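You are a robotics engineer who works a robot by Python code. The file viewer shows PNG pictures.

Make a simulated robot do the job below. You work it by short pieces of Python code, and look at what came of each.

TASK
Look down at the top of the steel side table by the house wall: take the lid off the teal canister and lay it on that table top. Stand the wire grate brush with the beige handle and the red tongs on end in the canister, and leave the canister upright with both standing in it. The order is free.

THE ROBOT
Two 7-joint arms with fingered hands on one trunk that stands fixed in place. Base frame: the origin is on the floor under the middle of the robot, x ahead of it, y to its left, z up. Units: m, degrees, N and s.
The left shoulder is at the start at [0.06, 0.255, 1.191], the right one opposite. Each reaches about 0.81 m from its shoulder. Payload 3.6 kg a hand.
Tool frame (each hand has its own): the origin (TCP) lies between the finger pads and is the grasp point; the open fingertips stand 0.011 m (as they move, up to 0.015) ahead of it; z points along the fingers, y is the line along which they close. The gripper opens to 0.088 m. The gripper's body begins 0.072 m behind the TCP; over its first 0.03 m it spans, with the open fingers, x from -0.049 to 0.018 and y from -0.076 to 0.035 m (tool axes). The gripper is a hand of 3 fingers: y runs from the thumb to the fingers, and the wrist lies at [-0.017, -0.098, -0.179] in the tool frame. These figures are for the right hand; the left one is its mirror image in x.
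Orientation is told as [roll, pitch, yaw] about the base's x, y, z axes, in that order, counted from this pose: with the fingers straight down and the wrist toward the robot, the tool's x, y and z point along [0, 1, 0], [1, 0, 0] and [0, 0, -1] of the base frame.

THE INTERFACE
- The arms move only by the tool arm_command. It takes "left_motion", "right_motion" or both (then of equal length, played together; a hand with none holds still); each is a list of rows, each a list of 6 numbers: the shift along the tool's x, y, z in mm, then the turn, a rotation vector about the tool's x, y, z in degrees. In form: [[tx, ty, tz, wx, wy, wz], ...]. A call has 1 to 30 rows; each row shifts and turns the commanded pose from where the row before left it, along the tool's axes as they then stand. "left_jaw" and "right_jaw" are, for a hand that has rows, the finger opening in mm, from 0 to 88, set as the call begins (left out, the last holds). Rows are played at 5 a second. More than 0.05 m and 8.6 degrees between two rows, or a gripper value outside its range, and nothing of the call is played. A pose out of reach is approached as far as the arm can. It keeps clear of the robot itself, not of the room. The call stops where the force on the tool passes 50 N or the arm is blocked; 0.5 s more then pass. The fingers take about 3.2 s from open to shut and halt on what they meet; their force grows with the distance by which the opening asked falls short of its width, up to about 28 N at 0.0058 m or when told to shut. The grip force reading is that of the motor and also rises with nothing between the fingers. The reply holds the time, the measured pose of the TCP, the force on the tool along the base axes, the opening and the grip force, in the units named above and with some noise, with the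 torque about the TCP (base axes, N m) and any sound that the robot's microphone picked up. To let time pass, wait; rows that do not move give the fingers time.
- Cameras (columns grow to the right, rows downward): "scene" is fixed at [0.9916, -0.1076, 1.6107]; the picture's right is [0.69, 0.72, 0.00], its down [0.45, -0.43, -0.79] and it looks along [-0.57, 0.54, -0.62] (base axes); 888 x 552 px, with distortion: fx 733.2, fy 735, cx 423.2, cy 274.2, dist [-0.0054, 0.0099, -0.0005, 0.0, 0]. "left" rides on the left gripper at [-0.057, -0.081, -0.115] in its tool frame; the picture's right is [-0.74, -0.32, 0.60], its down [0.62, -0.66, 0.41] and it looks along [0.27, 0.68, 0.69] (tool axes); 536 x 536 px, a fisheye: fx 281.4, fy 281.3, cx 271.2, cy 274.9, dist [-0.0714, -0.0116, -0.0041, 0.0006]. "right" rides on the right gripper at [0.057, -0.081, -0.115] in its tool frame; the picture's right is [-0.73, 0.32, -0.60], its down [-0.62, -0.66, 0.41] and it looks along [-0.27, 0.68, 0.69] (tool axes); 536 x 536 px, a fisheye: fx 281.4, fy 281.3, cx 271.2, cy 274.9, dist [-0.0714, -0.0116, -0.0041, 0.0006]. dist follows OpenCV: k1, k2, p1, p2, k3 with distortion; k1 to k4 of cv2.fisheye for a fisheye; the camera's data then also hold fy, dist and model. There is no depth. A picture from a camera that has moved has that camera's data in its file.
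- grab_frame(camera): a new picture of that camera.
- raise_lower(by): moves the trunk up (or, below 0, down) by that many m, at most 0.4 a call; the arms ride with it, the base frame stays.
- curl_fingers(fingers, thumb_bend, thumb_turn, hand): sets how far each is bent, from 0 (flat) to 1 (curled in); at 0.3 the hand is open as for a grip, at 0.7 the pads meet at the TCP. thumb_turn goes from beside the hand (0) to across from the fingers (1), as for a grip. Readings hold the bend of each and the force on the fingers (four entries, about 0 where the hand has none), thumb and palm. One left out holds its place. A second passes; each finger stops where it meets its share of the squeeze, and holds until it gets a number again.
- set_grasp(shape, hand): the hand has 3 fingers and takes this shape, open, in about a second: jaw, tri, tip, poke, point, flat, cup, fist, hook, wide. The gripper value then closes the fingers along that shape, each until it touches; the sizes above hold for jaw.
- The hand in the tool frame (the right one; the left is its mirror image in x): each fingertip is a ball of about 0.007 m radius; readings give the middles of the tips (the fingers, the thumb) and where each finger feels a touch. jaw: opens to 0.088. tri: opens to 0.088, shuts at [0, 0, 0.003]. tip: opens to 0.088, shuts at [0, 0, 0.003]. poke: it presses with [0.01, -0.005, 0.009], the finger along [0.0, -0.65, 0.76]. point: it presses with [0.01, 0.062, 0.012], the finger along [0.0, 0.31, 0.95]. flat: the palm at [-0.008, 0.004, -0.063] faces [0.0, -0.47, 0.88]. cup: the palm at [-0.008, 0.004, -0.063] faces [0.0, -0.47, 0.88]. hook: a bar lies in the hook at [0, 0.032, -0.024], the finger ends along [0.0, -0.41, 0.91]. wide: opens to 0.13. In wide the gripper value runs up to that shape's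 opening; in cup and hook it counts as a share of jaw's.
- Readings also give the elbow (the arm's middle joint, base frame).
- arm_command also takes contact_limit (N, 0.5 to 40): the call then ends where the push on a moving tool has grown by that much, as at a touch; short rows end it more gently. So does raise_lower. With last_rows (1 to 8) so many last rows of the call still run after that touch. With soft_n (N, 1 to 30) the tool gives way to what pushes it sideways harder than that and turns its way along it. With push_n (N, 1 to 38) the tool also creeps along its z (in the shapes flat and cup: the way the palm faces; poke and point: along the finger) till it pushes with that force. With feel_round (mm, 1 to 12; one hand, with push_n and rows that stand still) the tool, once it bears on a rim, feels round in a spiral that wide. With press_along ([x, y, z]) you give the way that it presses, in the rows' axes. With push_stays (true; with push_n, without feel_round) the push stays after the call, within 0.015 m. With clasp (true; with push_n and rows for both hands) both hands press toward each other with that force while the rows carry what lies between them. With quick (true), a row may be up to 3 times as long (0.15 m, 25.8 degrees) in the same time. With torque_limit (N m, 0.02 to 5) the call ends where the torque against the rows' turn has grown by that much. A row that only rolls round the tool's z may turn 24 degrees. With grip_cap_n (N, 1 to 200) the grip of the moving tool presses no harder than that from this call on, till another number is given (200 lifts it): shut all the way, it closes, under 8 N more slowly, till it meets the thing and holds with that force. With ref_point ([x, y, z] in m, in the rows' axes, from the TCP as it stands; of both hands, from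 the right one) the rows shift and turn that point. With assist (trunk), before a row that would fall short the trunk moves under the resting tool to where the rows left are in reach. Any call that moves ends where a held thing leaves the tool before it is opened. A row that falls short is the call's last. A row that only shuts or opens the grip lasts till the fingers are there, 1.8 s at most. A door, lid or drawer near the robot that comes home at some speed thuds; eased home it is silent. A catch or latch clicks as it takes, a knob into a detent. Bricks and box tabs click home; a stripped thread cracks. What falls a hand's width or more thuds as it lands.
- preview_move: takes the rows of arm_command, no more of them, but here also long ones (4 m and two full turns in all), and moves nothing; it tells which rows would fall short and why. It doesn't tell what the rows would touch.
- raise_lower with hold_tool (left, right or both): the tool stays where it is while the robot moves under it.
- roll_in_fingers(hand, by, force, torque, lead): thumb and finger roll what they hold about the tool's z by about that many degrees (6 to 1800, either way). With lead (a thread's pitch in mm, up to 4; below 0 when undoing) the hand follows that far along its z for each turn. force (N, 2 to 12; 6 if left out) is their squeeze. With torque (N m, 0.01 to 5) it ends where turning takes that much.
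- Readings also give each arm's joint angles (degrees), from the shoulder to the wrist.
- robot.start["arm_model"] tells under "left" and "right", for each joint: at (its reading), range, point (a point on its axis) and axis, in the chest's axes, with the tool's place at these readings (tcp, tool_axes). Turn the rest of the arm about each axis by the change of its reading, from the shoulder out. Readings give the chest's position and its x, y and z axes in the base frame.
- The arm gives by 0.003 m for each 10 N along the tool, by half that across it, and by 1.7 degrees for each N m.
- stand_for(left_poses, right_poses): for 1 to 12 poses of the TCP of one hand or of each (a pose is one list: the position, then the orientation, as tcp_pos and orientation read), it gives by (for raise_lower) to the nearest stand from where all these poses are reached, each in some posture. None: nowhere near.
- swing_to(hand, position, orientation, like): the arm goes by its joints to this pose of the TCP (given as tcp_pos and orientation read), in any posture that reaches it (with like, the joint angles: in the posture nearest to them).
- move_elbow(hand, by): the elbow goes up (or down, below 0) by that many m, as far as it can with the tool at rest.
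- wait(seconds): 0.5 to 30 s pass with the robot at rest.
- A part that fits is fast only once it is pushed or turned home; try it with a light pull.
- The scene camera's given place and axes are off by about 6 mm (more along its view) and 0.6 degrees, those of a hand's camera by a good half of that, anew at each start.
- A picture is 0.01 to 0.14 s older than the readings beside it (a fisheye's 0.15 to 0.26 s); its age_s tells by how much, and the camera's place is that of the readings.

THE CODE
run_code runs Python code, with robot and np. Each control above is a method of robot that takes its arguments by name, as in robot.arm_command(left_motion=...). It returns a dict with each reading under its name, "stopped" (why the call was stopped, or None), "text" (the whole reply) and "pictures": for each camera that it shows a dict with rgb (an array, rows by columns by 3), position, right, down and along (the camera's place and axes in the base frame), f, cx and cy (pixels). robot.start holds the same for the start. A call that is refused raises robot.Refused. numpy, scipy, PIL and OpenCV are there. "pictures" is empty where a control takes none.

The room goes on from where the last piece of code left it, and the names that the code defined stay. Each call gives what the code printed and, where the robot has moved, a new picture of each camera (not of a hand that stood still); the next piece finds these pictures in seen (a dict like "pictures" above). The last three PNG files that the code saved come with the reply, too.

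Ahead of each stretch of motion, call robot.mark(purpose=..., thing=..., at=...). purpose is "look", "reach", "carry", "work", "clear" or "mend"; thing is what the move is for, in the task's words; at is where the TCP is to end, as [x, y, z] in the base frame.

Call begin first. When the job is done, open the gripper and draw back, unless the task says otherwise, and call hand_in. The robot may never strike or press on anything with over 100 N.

Request:
begin()

```text
The code runs in /workdir/runs/start0.
time_s: 0.0
left_tcp_pos: [0.3653, 0.4417, 1.2597]
left_orientation: [0.0, 0.1, 0.1]
left_force: [-0.2, 0.0, -0.7]
left_moment: [0.0, -0.04, -0.01]
left_finger_gap: 0.0877
left_gripper_force: 0.1
left_shape: jaw
left_bend: [0.3, 0.3, 0.97]
left_finger forces: [0.1, 0.0, 0.0, 0.0, 0.1, 0.0]
left_fingertips: [[-0.0099, 0.0513, 0.0036], [0.0109, 0.0513, 0.0032], [-0.0007, -0.0519, 0.0006]]
left_joint angles: [29.2, 100.8, 20.7, 113.1, 102.2, -91.9, 26.5]
left_elbow: [0.0581, 0.5604, 1.2664]
right_tcp_pos: [0.4736, 0.0278, 1.3078]
right_orientation: [0.0, 0.2, 0.0]
right_force: [0.2, 0.6, -0.6]
right_moment: [0.01, 0.0, 0.03]
right_finger_gap: 0.0877
right_gripper_force: 0.0
right_shape: jaw
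right_bend: [0.3, 0.3, 0.97]
right_finger forces: [0.0, 0.1, 0.0, 0.1, 0.1, 0.0]
right_fingertips: [[0.0099, 0.0513, 0.0033], [-0.0102, 0.0515, 0.0031], [0.0001, -0.0515, 0.001]]
right_joint angles: [131.4, 4.7, -78.4, 77.1, -94.1, 100.8, -108.1]
right_elbow: [0.3109, -0.2494, 1.3801]
trunk travel left (down, up): [-0.335, 0.422]
chest position: [0.0423, 0.0026, 1.1928]
chest axes: [[0.9944, 0.0, -0.106], [-0.0002, 1.0, -0.0014], [0.106, 0.0014, 0.9944]]
at 0 s; pictures: scene, right, left
```

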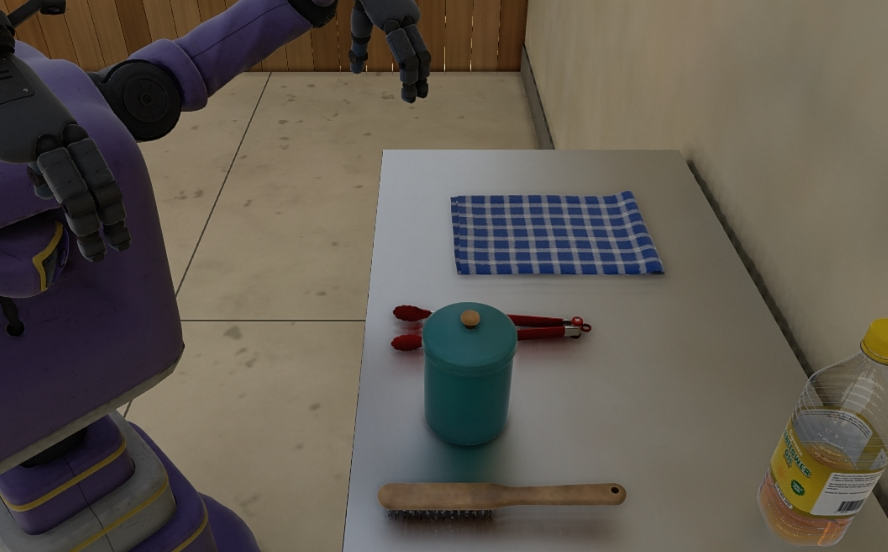

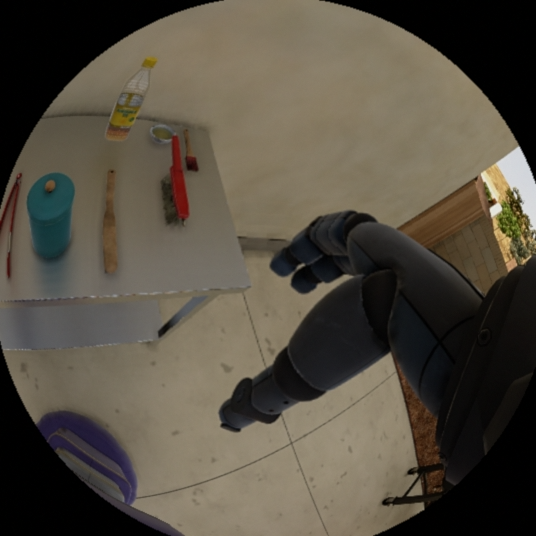

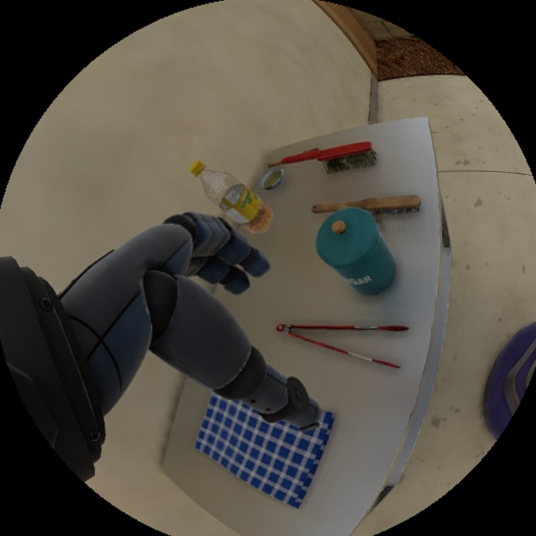

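```python
import numpy as np, cv2
from PIL import Image
s=robot.start
print(s.keys())
for k,v in s['pictures'].items():
    print(k,{a:b for a,b in v.items() if a!='rgb'})
print(s['arm_model'])
for k in ['scene','left','right']:
    im=Image.fromarray(s['pictures'][k]['rgb'])
    im.resize((im.width*2,im.height*2),Image.LANCZOS).save(f'{k}0.png')
```

```text
dict_keys(['stopped', 'text', 'time_s', 'left_tcp_pos', 'left_orientation', 'left_force', 'left_moment', 'left_finger_gap', 'left_gripper_force', 'left_shape', 'left_bend', 'left_finger forces', 'left_fingertips', 'left_joint angles', 'left_elbow', 'right_tcp_pos', 'right_orientation', 'right_force', 'right_moment', 'right_finger_gap', 'right_gripper_force', 'right_shape', 'right_bend', 'right_finger forces', 'right_fingertips', 'right_joint angles', 'right_elbow', 'trunk travel left (down, up)', 'chest position', 'chest axes', 'pictures', 'arm_model'])
scene {'position': array([ 0.9916, -0.1076,  1.6107]), 'right': array([0.6907, 0.7232, 0.    ]), 'down': array([ 0.4474, -0.4273, -0.7857]), 'along': array([-0.5682,  0.5426, -0.6186]), 'f': 733.2, 'cx': 423.2, 'cy': 274.2, 'fy': 735.0, 'dist': array([-0.0054,  0.0099, -0.0005,  0.    ,  0.    ]), 'model': 'radial', 'age_s': 0.021}
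right {'position': array([0.3919, 0.0841, 1.4244]), 'right': array([ 0.3193, -0.7346,  0.5987]), 'down': array([-0.6656, -0.6235, -0.4102]), 'along': array([ 0.6746, -0.2675, -0.6881]), 'f': 281.4, 'cx': 271.2, 'cy': 274.9, 'fy': 281.3, 'dist': array([-0.0714, -0.0116, -0.0041,  0.0006]), 'model': 'fisheye', 'age_s': 0.244}
left {'position': array([0.2838, 0.3841, 1.3738]), 'right': array([-0.3193, -0.7356, -0.5973]), 'down': array([-0.6654,  0.623 , -0.4113]), 'along': array([ 0.6747,  0.2661, -0.6884]), 'f': 281.4, 'cx': 271.2, 'cy': 274.9, 'fy': 281.3, 'dist': array([-0.0714, -0.0116, -0.0041,  0.0006]), 'model': 'fisheye', 'age_s': 0.182}
{'left': {'at': [29.19, 100.79, 20.66, 113.14, 102.19, -91.87, 26.54], 'range': [[-66.0, 170.0], [-23.0, 147.0], [-147.0, 147.0], [2.0, 144.0], [-164.0, 164.0], [-115.0, 115.0], [-172.0, 172.0]], 'point': [[0.0167, 0.1849, 0.0009], [0.0167, 0.2529, 0.001], [0.0081, 0.3448, 0.0164], [0.0069, 0.5574, 0.0745], [0.0699, 0.5417, 0.1461], [0.1933, 0.454, 0.2704], [0.2309, 0.4541, 0.2303]], 'axis': [[0.0002, -1.0, -0.0014], [0.8717, -0.0006, 0.49], [0.0919, -0.9821, -0.1646], [0.7579, 0.1762, -0.6281], [-0.63, 0.4476, -0.6347], [-0.3255, -0.8942, -0.3075], [-0.6842, -0.0017, 0.7293]], 'slides': [False, False, False, False, False, False, False], 'tcp': [0.3098, 0.4377, 0.103], 'tool_axes': [[-0.0004, 1.0, 0.002], [0.9942, 0.0002, 0.1076], [0.1076, 0.002, -0.9942]]}, 'right': {'at': [131.45, 4.66, -78.41, 77.09, -94.15, 100.78, -108.12], 'range': [[-66.0, 170.0], [-23.0, 147.0], [-147.0, 147.0], [2.0, 144.0], [-164.0, 164.0], [-115.0, 115.0], [-172.0, 172.0]], 'point': [[0.0168, -0.1883, 0.0003], [0.0168, -0.2563, 0.0003], [0.0866, -0.264, 0.0622], [0.2472, -0.2534, 0.2126], [0.2776, -0.1761, 0.2621], [0.2961, 0.0066, 0.3301], [0.3337, 0.0067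, 0.2899]], 'axis': [[0.0002, -1.0, -0.0014], [0.6639, 0.0012, -0.7478], [0.7454, -0.082, 0.6616], [-0.6625, -0.2013, 0.7215], [0.0944, 0.9331, 0.3471], [-0.6932, 0.3118, -0.6498], [0.6843, 0.0015, -0.7292]], 'slides': [False, False, False, False, False, False, False], 'tcp': [0.4126, 0.0237, 0.1627], 'tool_axes': [[-0.0004, 1.0, 0.0017], [0.9942, 0.0002, 0.1077], [0.1077, 0.0017, -0.9942]]}}
at 0 s; pictures: scene0.png, left0.png, right0.png
```

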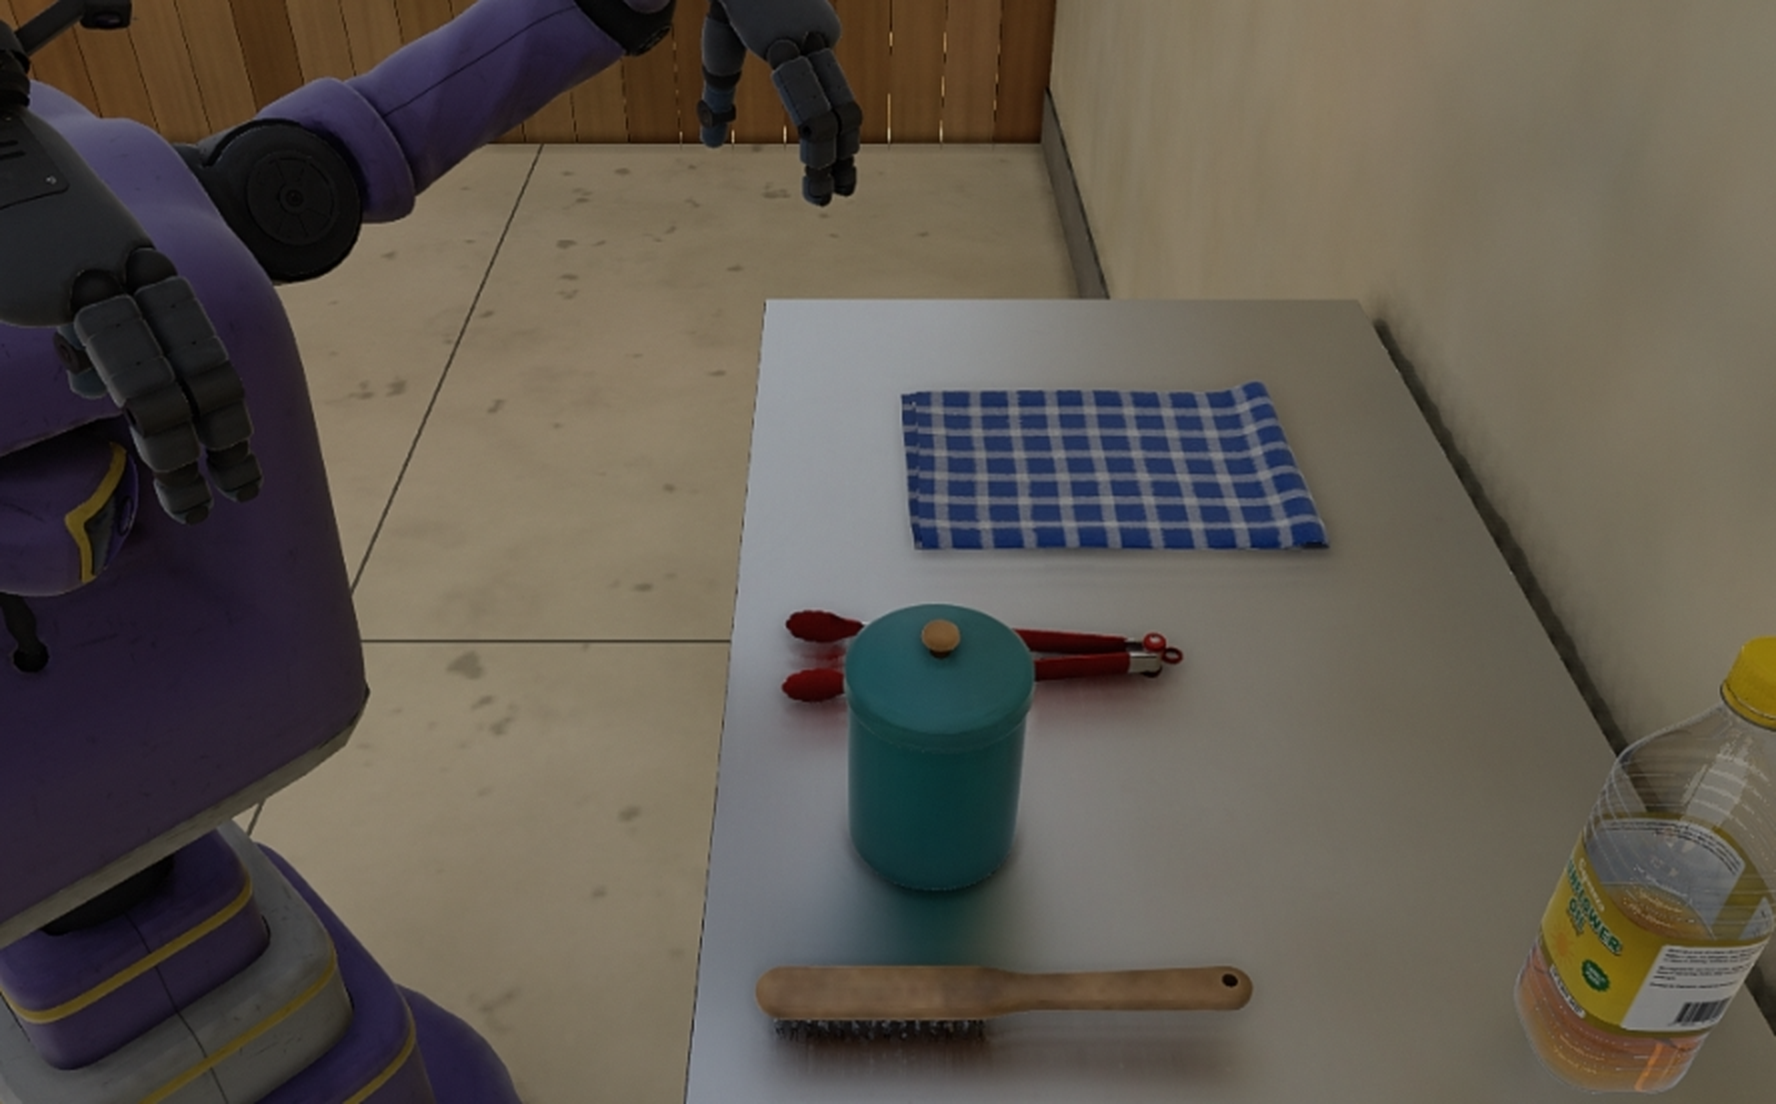

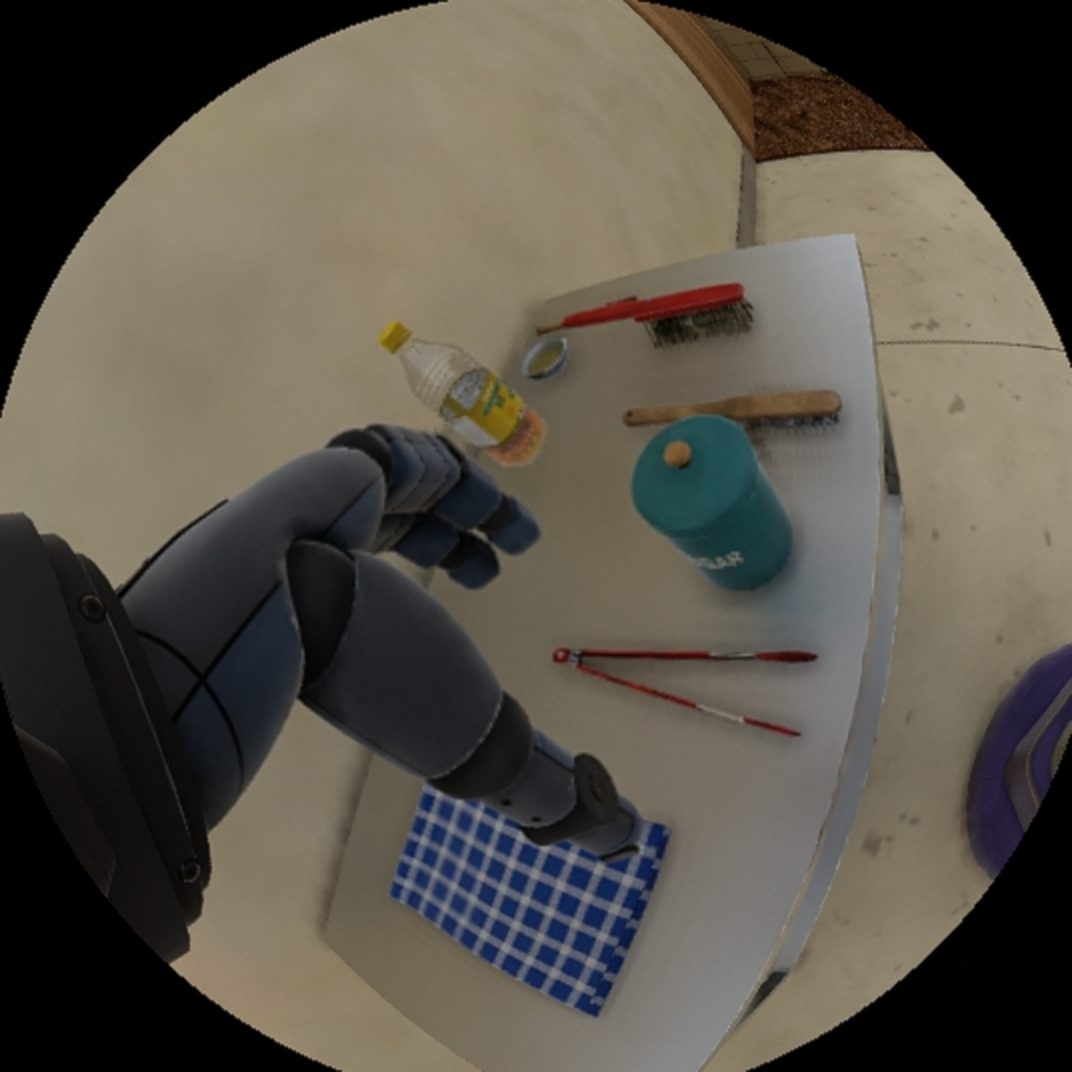

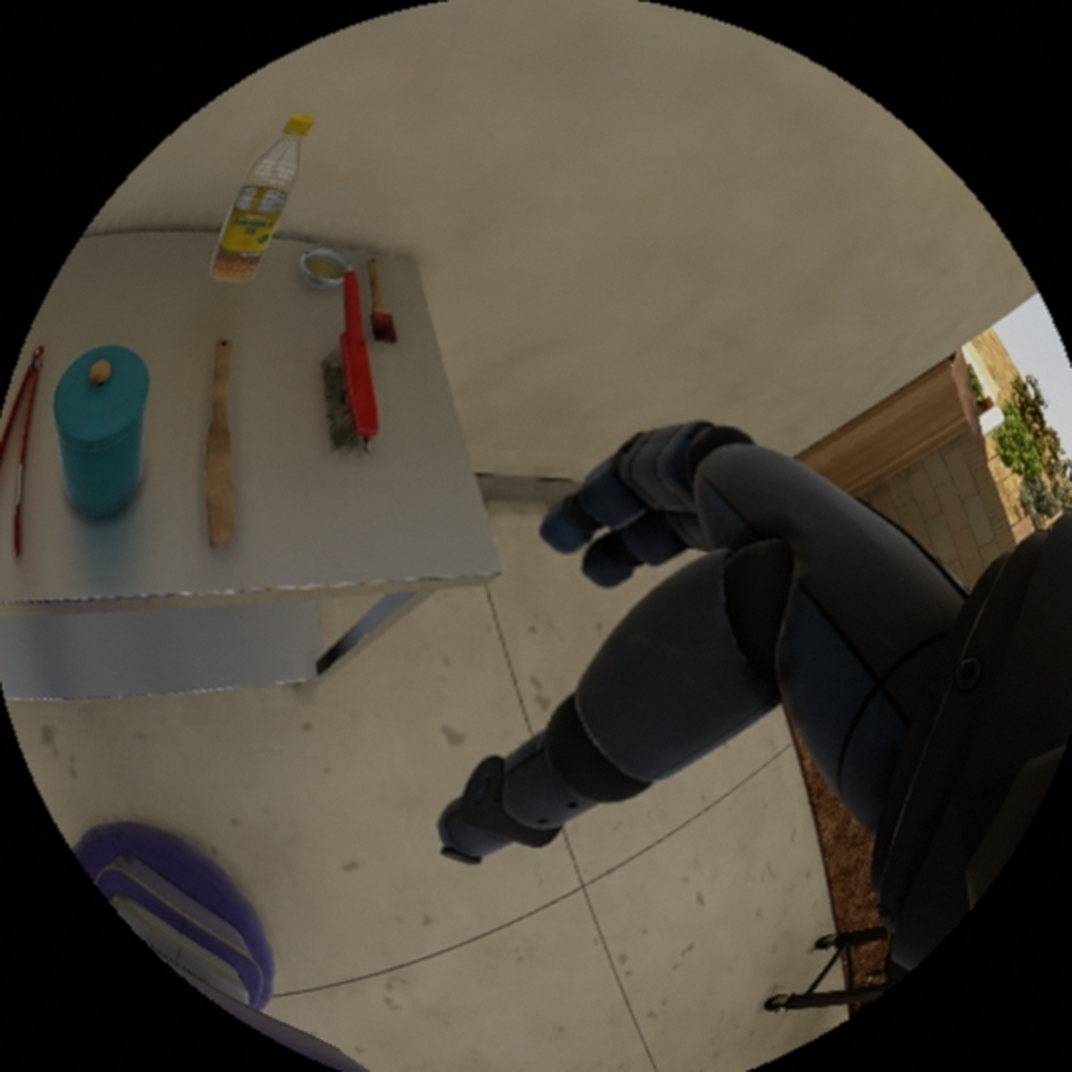

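```python
from scipy.spatial.transform import Rotation as Rot
from PIL import ImageDraw
np.set_printoptions(precision=4,suppress=True,linewidth=160)
def camR(c): return np.array([c['right'],c['down'],c['along']]).T
def Kmat(c): return np.array([[c['f'],0,c['cx']],[0,c.get('fy',c['f']),c['cy']],[0,0,1.]])
def ray(c,uv):
    p=np.array(uv,float).reshape(1,1,2)
    if c['model']=='fisheye': n=cv2.fisheye.undistortPoints(p,Kmat(c),np.array(c['dist']))
    else: n=cv2.undistortPoints(p,Kmat(c),np.array(c['dist']))
    d=camR(c)@np.array([n[0,0,0],n[0,0,1],1.]); return d/np.linalg.norm(d)
def proj(c,P):
    P=np.atleast_2d(np.array(P,float)); Q=(P-c['position'])@camR(c)
    if c['model']=='fisheye':
        r=np.hypot(Q[:,0],Q[:,1]); th=np.arctan2(r,Q[:,2]); k=c['dist']
        td=th*(1+k[0]*th**2+k[1]*th**4+k[2]*th**6+k[3]*th**8)
        return np.c_[c['cx']+c['f']*td*Q[:,0]/r,c['cy']+c['fy']*td*Q[:,1]/r]
    uv,_=cv2.projectPoints(Q,np.zeros(3),np.zeros(3),Kmat(c),np.array(c['dist'])); return uv.reshape(-1,2)
def tri(*obs):
    A=np.zeros((3,3));b=np.zeros(3)
    for c,uv in obs:
        d=ray(c,uv);M=np.eye(3)-np.outer(d,d);A+=M;b+=M@c['position']
    P=np.linalg.solve(A,b)
    return P,[np.round(proj(c,P)[0]-np.array(uv),1) for c,uv in obs]
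def onz(c,uv,z):
    d=ray(c,uv);return c['position']+d*(z-c['position'][2])/d[2]
def crop(c,box,sc,name,gain=1.3,pts=None,lines=None,grid=20):
    x0,y0,x1,y1=box
    a=np.clip(c['rgb'].astype(float)*gain,0,255).astype(np.uint8)
    im=Image.fromarray(a).crop(box).resize(((x1-x0)*sc,(y1-y0)*sc),Image.BICUBIC)
    d=ImageDraw.Draw(im)
    f=lambda u,v:((u-x0+.5)*sc,(v-y0+.5)*sc)
    for x in range((x0//grid+1)*grid,x1,grid):
        X=f(x,0)[0]; d.line([X,0,X,8],fill='yellow'); d.text((X+2,8),str(x),fill='yellow')
        for y in range((y0//grid+1)*grid,y1,grid):
            Y=f(0,y)[1]; d.ellipse([X-1,Y-1,X+1,Y+1],fill='yellow')
    for y in range((y0//grid+1)*grid,y1,grid):
        Y=f(0,y)[1]; d.line([0,Y,8,Y],fill='yellow'); d.text((10,Y-5),str(y),fill='yellow')
    if pts is not None:
        for u,v in proj(c,pts):
            X,Y=f(u,v); d.ellipse([X-2,Y-2,X+2,Y+2],outline='lime')
    if lines is not None:
        for L in lines:
            d.line([f(u,v) for u,v in proj(c,L)],fill='magenta')
    im.save(name)
S0,L0,R0=[s['pictures'][k] for k in ['scene','left','right']]
crop(S0,(360,280,650,552),5,'a.png')
crop(L0,(260,110,460,390),5,'b.png')
crop(R0,(0,110,260,320),5,'c.png')
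```

```text
at 0 s; pictures: a.png, b.png, c.png
```

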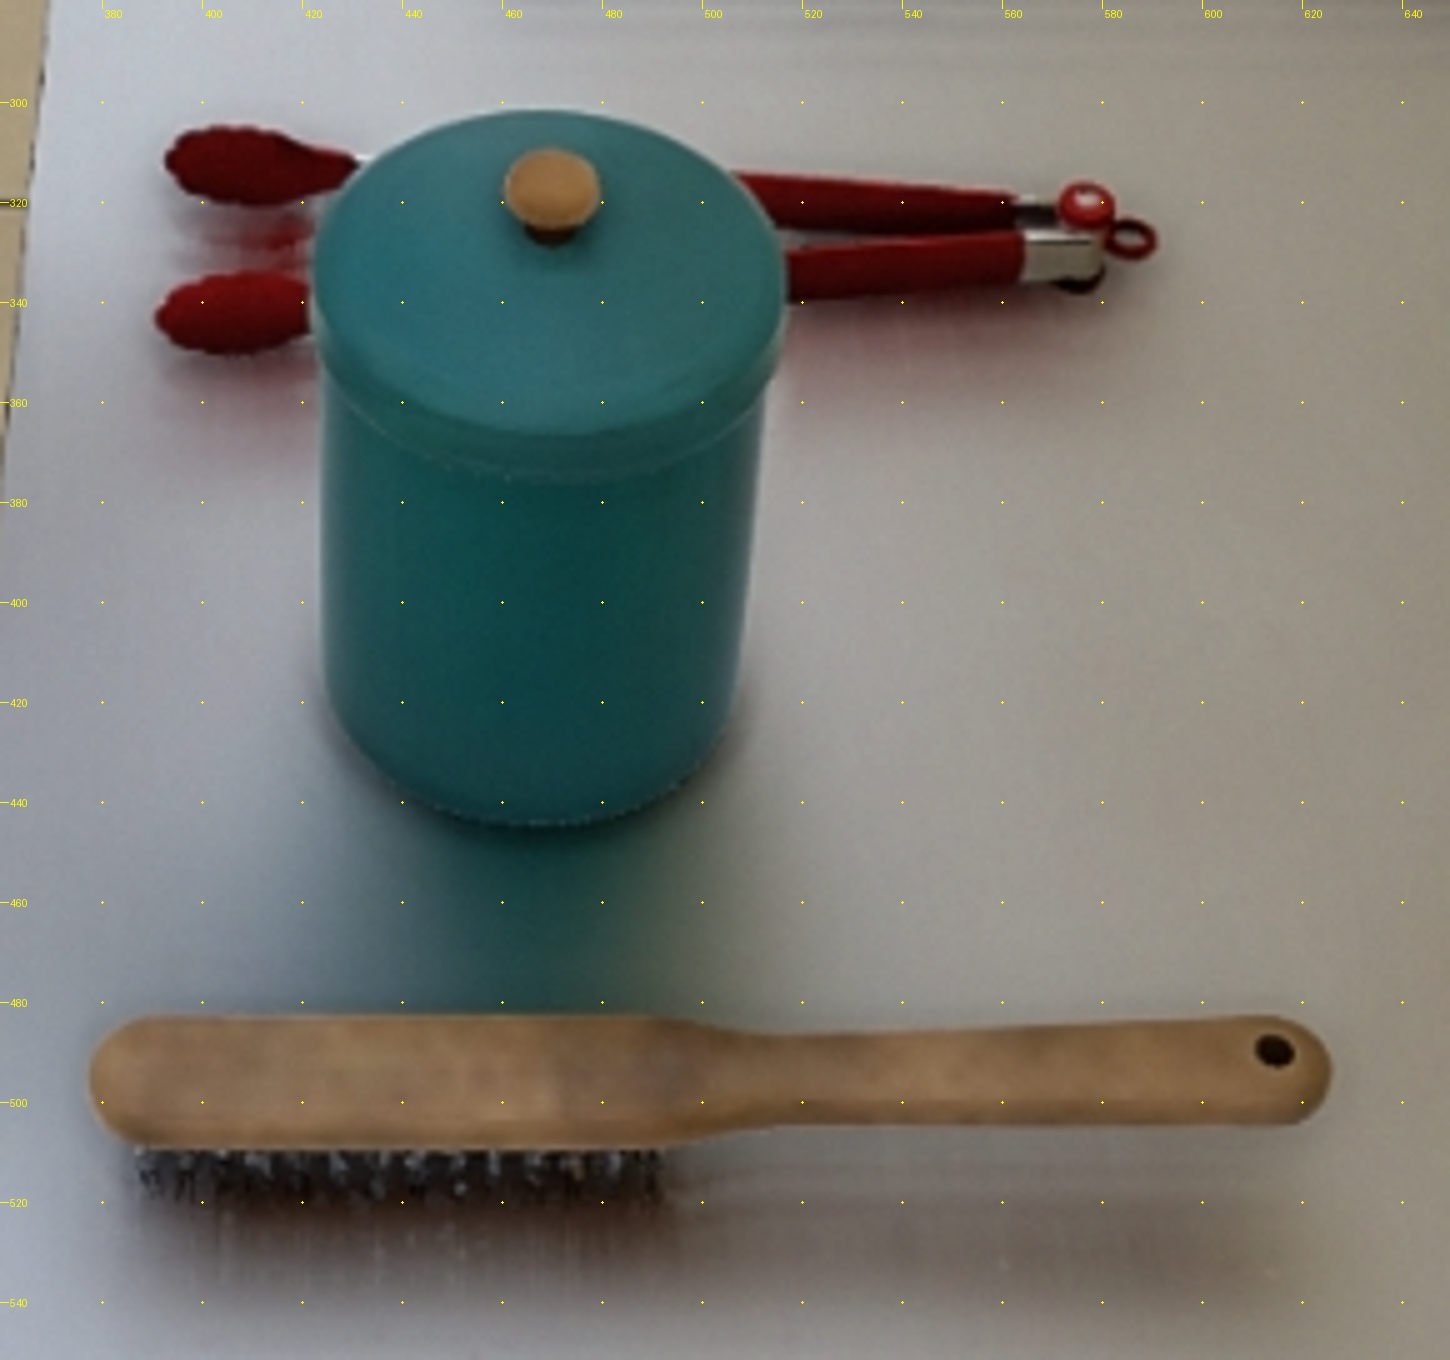

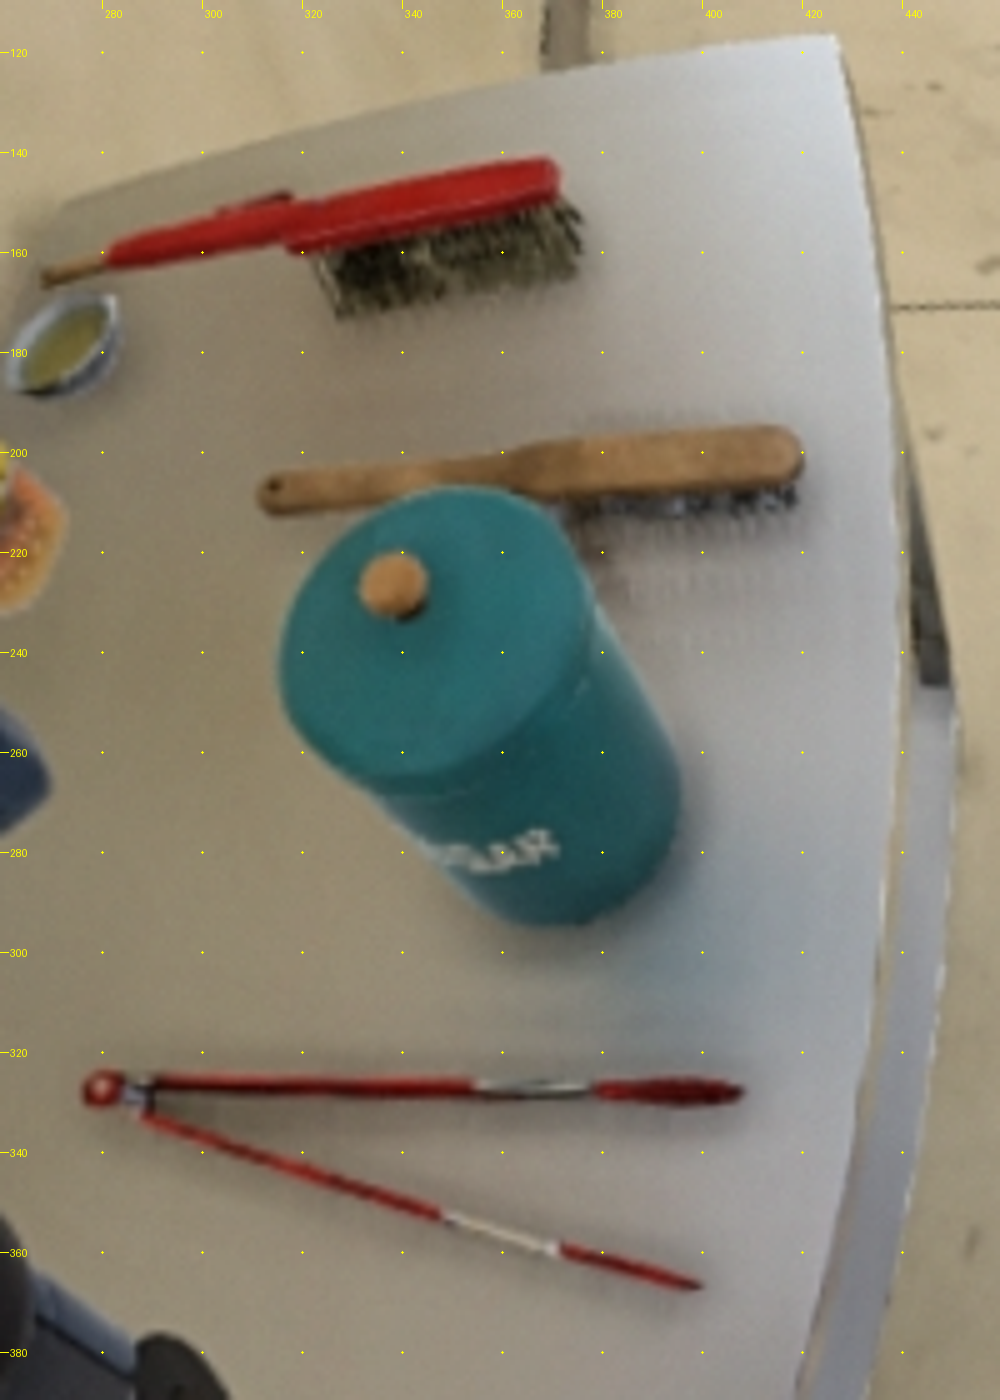

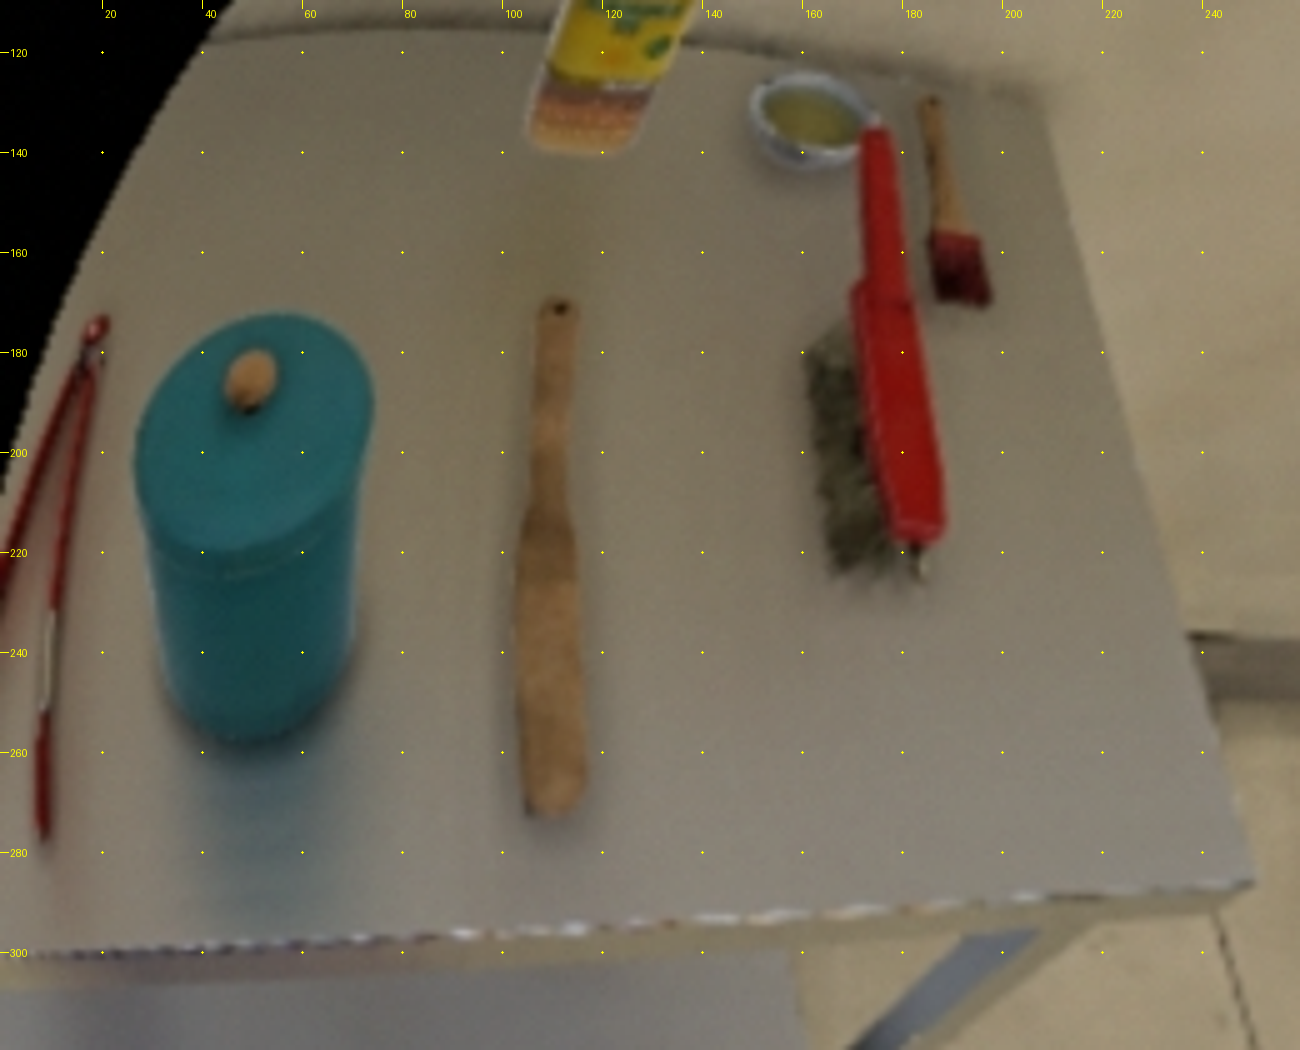

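```python
pts={
'knob':[(S0,(470,317.5)),(L0,(338.2,226.5)),(R0,(49.8,185.3))],
'bhole':[(S0,(614.5,489.6)),(L0,(314.2,206.5)),(R0,(111.7,171))],
'bheadend':[(S0,(378,495)),(L0,(420,200)),(R0,(110,272))],
'tpivot':[(S0,(576.8,319.5)),(L0,(279.8,326.8)),(R0,(18.7,174.6))],
'ttip1':[(S0,(390.8,343)),(L0,(408.3,328)),(R0,(8.4,277.5))],
'ttip2':[(S0,(392.6,311.5)),(L0,(400,366.8))],
'tsil2':[(S0,(430.5,312.5)),(L0,(371.5,359.5))],
'tsil1':[(L0,(378.5,327.4)),(R0,(8.6,252))],
'tgrip1':[(L0,(354.5,327)),(R0,(9.9,232))],
'corner':[(L0,(426.5,116.5)),(R0,(250.3,286))],
'clothA':[(S0,(458,274)),(L0,(334.5,413))],
'clothB':[(S0,(451,197)),(L0,(299,508))],
'clothC':[(S0,(631,192)),(L0,(195,447))],
'botcap':[(L0,(197,167.5)),(R0,(149.5,62))],
}
P={}
for k,o in pts.items():
    P[k],e=tri(*o); print(k,P[k],e)
    if len(o)==3:
        print('    ',tri(o[0],o[1])[0],tri(o[0],o[2])[0],tri(o[1],o[2])[0])
```

```text
knob [0.5789 0.3671 1.0554] [array([ 4.3, -0.4]), array([ 3.9, -1.3]), array([-1.2, -0.6])]
     [0.5773 0.3686 1.0561] [0.5782 0.3609 1.0587] [0.5864 0.3719 1.0476]
bhole [0.7903 0.3749 0.937 ] [array([2.6, 0.4]), array([ 1.9, -0.8]), array([-1.1, -0.7])]
     [0.7891 0.3768 0.9375] [0.7889 0.3703 0.9398] [0.8018 0.3787 0.9267]
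bheadend [0.6109 0.1924 0.9231] [array([ 3.3, -0.1]), array([ 2.5, -0.1]), array([-0.1, -1.1])]
     [0.6115 0.1931 0.9242] [0.6089 0.1899 0.9237] [0.6151 0.1934 0.9176]
tpivot [0.5889 0.581  0.928 ] [array([ 3.7, -0.9]), array([ 3.2, -1.3]), array([-1.1, -0.1])]
     [0.5867 0.5828 0.9285] [0.5894 0.5711 0.9333] [0.6001 0.595  0.9117]
ttip1 [0.4309 0.3747 0.9084] [array([ 4.6, -0.1]), array([ 3.9, -1.2]), array([-0.8, -0.3])]
     [0.4298 0.3758 0.9092] [0.4316 0.367  0.9151] [0.4355 0.3804 0.8961]
ttip2 [0.3817 0.4228 0.9087] [array([ 4.7, -1.5]), array([ 4.1, -0.4])]
tsil2 [0.4235 0.4582 0.9123] [array([ 4.3, -1.8]), array([ 3.8, -0.3])]
tsil1 [0.4709 0.424  0.9008] [array([1.3, 0.8]), array([ 0.3, -1.3])]
tgrip1 [0.5001 0.4607 0.9044] [array([1.2, 0.7]), array([ 0.3, -1.2])]
corner [ 0.8442 -0.0863  0.8854] [array([0.7, 0.3]), array([ 0.2, -0.9])]
clothA [0.3768 0.5647 0.9003] [array([ 4.3, -2.5]), array([ 4.3, -0.2])]
clothB [0.2102 0.7168 0.9009] [array([ 3.3, -2.5]), array([ 3.8, -0.1])]
clothC [0.4381 0.939  0.9184] [array([ 1.7, -2.5]), array([2., 0.])]
botcap [0.9532 0.5232 1.1536] [array([0.4, 0.2]), array([ 0.2, -0.3])]
at 0 s; pictures: none, as the robot has not moved
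```

```python
R00=np.array([[0,1,0],[1,0,0],[0,0,-1.]]).T
def oriR(o): return Rot.from_euler('xyz',o,degrees=True).as_matrix()@R00
def Rori(R): return Rot.from_matrix(R@R00.T).as_euler('xyz',degrees=True)
def pose(r,h): return np.array(r[h+'_tcp_pos']),oriR(r[h+'_orientation'])
def tips(r,h):
    p,R=pose(r,h); return p+np.array(r[h+'_fingertips'])@R.T
crop(S0,(330,0,450,120),8,'a.png',gain=2.5,pts=tips(s,'left'))
crop(S0,(10,140,150,280),8,'b.png',gain=2.5,pts=tips(s,'right'))
crop(L0,(180,200,360,450),5,'c.png',gain=2,pts=tips(s,'left'))
print(tips(s,'left'),proj(S0,tips(s,'left')),proj(S0,tips(s,'right')))
```

```text
[[0.4166 0.4319 1.256 ]
 [0.4166 0.4527 1.2564]
 [0.3134 0.4409 1.2592]] [[417.094   90.9768]
 [430.1285  85.3894]
 [364.7813  60.6317]] [[124.7919 232.5986]
 [ 98.2527 243.6867]
 [ 53.2354 181.1043]]
at 0 s; pictures: a.png, b.png, c.png
```

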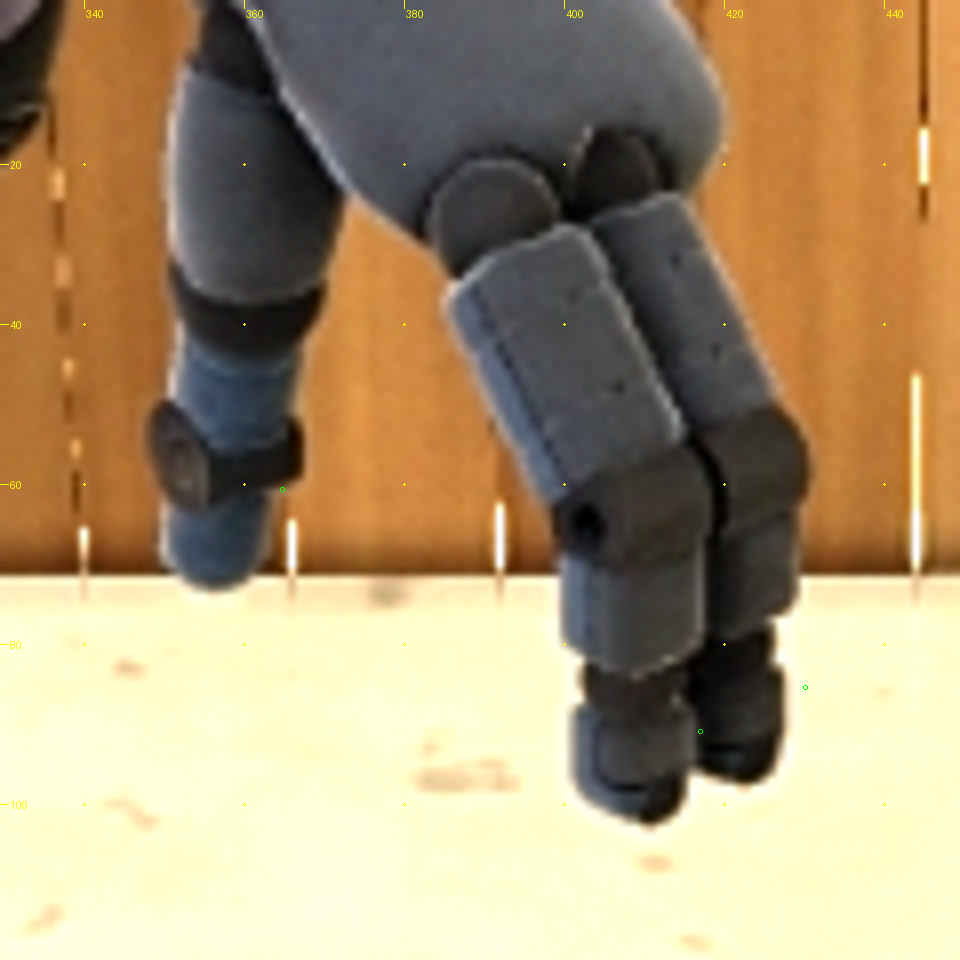

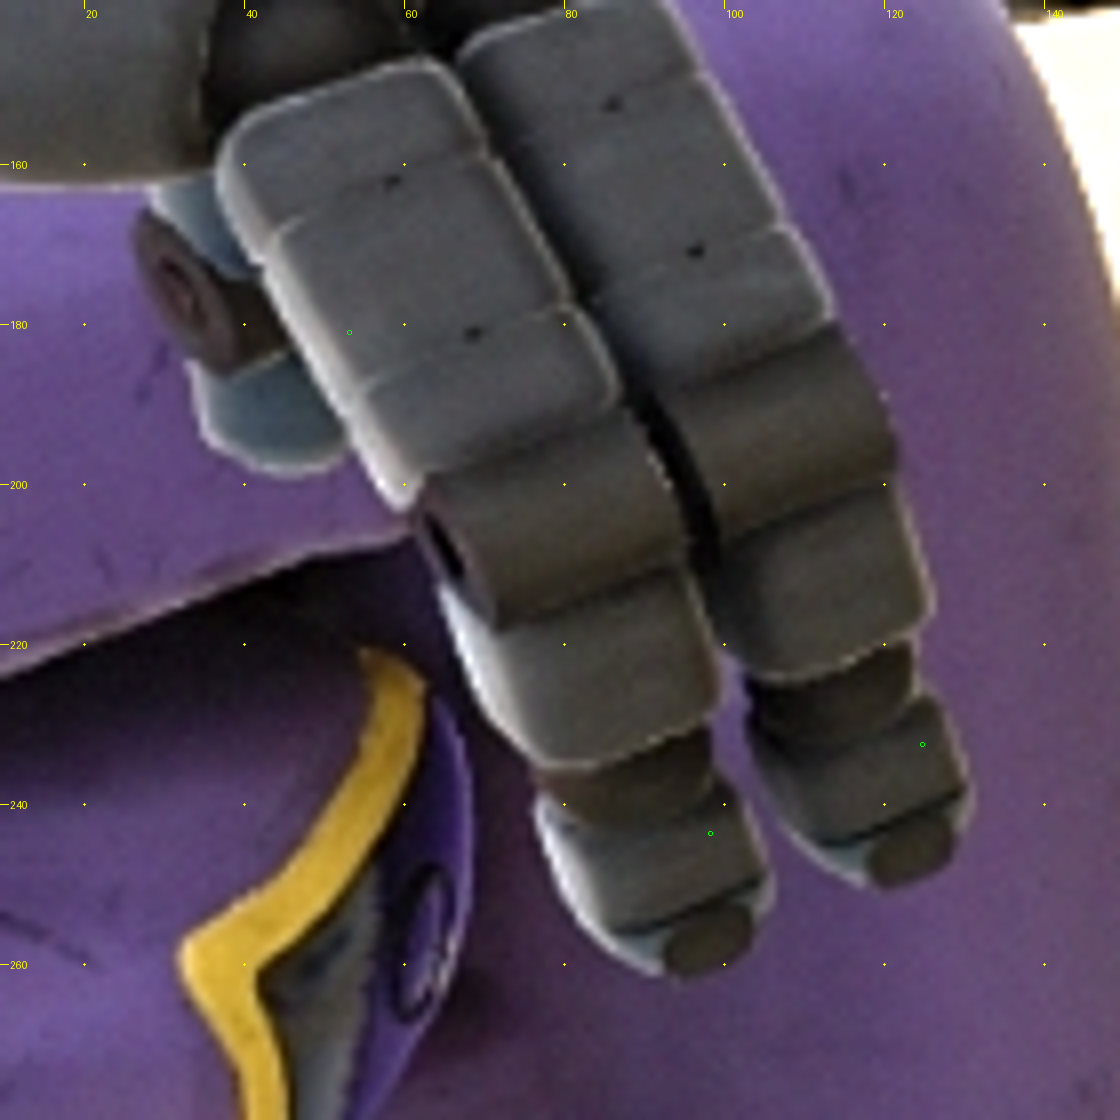

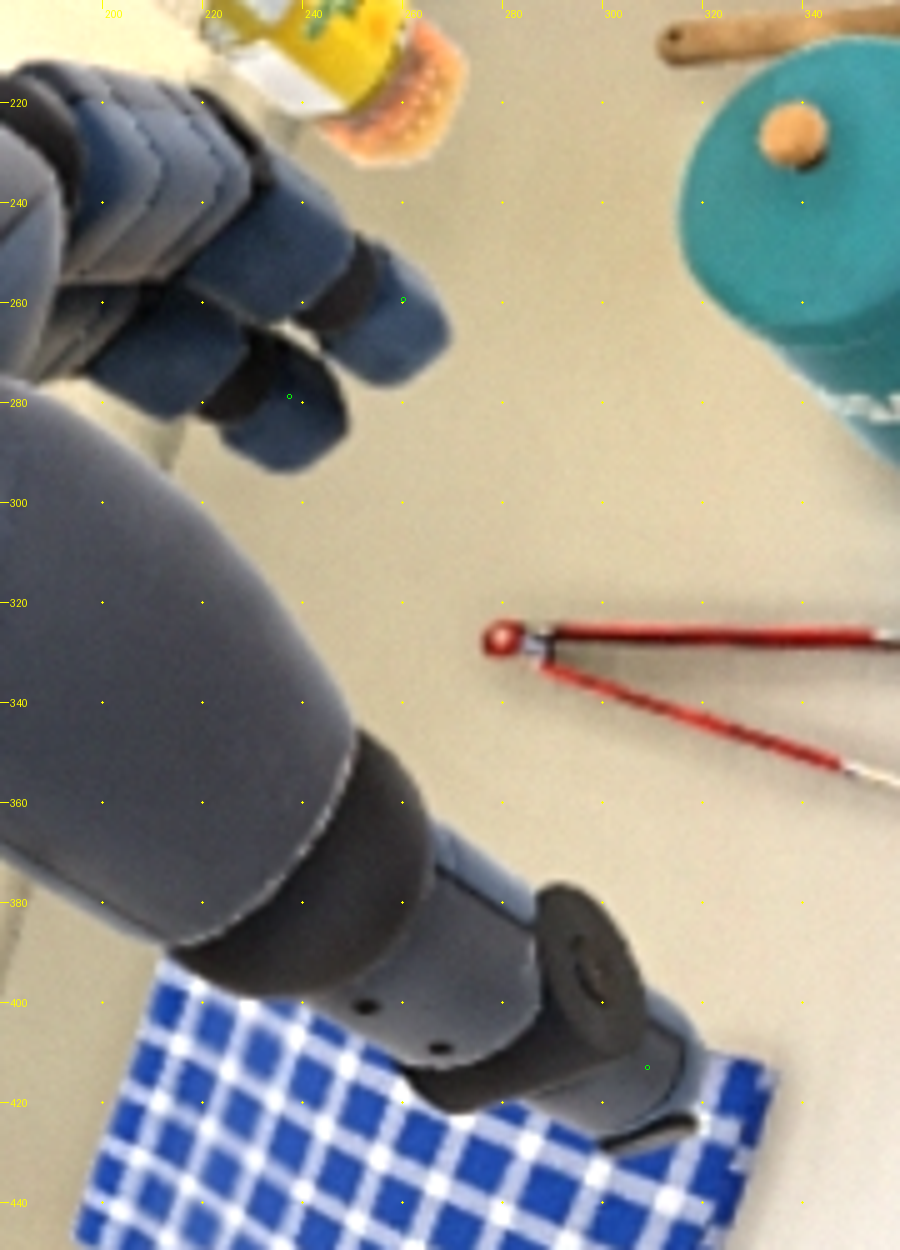

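```python
from scipy.optimize import least_squares
S0['name']='scene';L0['name']='left';R0['name']='right'
CAL={k:np.zeros(6) for k in ['scene','left','right']}
def corr(c,cal=None,name=None):
    x=(cal or CAL)[name or c['name']]; R=camR(c); U,_,Vt=np.linalg.svd(R); R=U@Vt
    R2=R@Rot.from_rotvec(x[3:]).as_matrix(); d=dict(c)
    d['position']=c['position']+R@x[:3]; d['right'],d['down'],d['along']=R2.T; return d
known=[]
for X,uv in zip(tips(s,'left'),[(408.5,95.3),(421,90.5),(356.3,66.5)]): known.append((S0,X,uv,1.2))
for X,uv in zip(tips(s,'right'),[(118,238),(91.5,249.5),(46,187)]): known.append((S0,X,uv,2))
for X,uv in zip(tips(s,'left'),[(258,264),(236.5,282),(305,413)]): known.append((L0,X,uv,2.5))
print(proj(R0,tips(s,'right')),proj(L0,tips(s,'left')))
crop(R0,(180,200,360,450),5,'c.png',gain=2.5,pts=tips(s,'right'))
crop(L0,(140,370,360,536),5,'b.png',gain=1.5)
crop(S0,(360,130,720,300),4,'a.png',gain=1.5)
```

```text
[[278.2828 259.1955]
 [300.0929 277.827 ]
 [229.3867 411.0575]] [[260.1665 259.3577]
 [237.49   278.8504]
 [309.0322 412.9325]]
at 0 s; pictures: c.png, b.png, a.png
```

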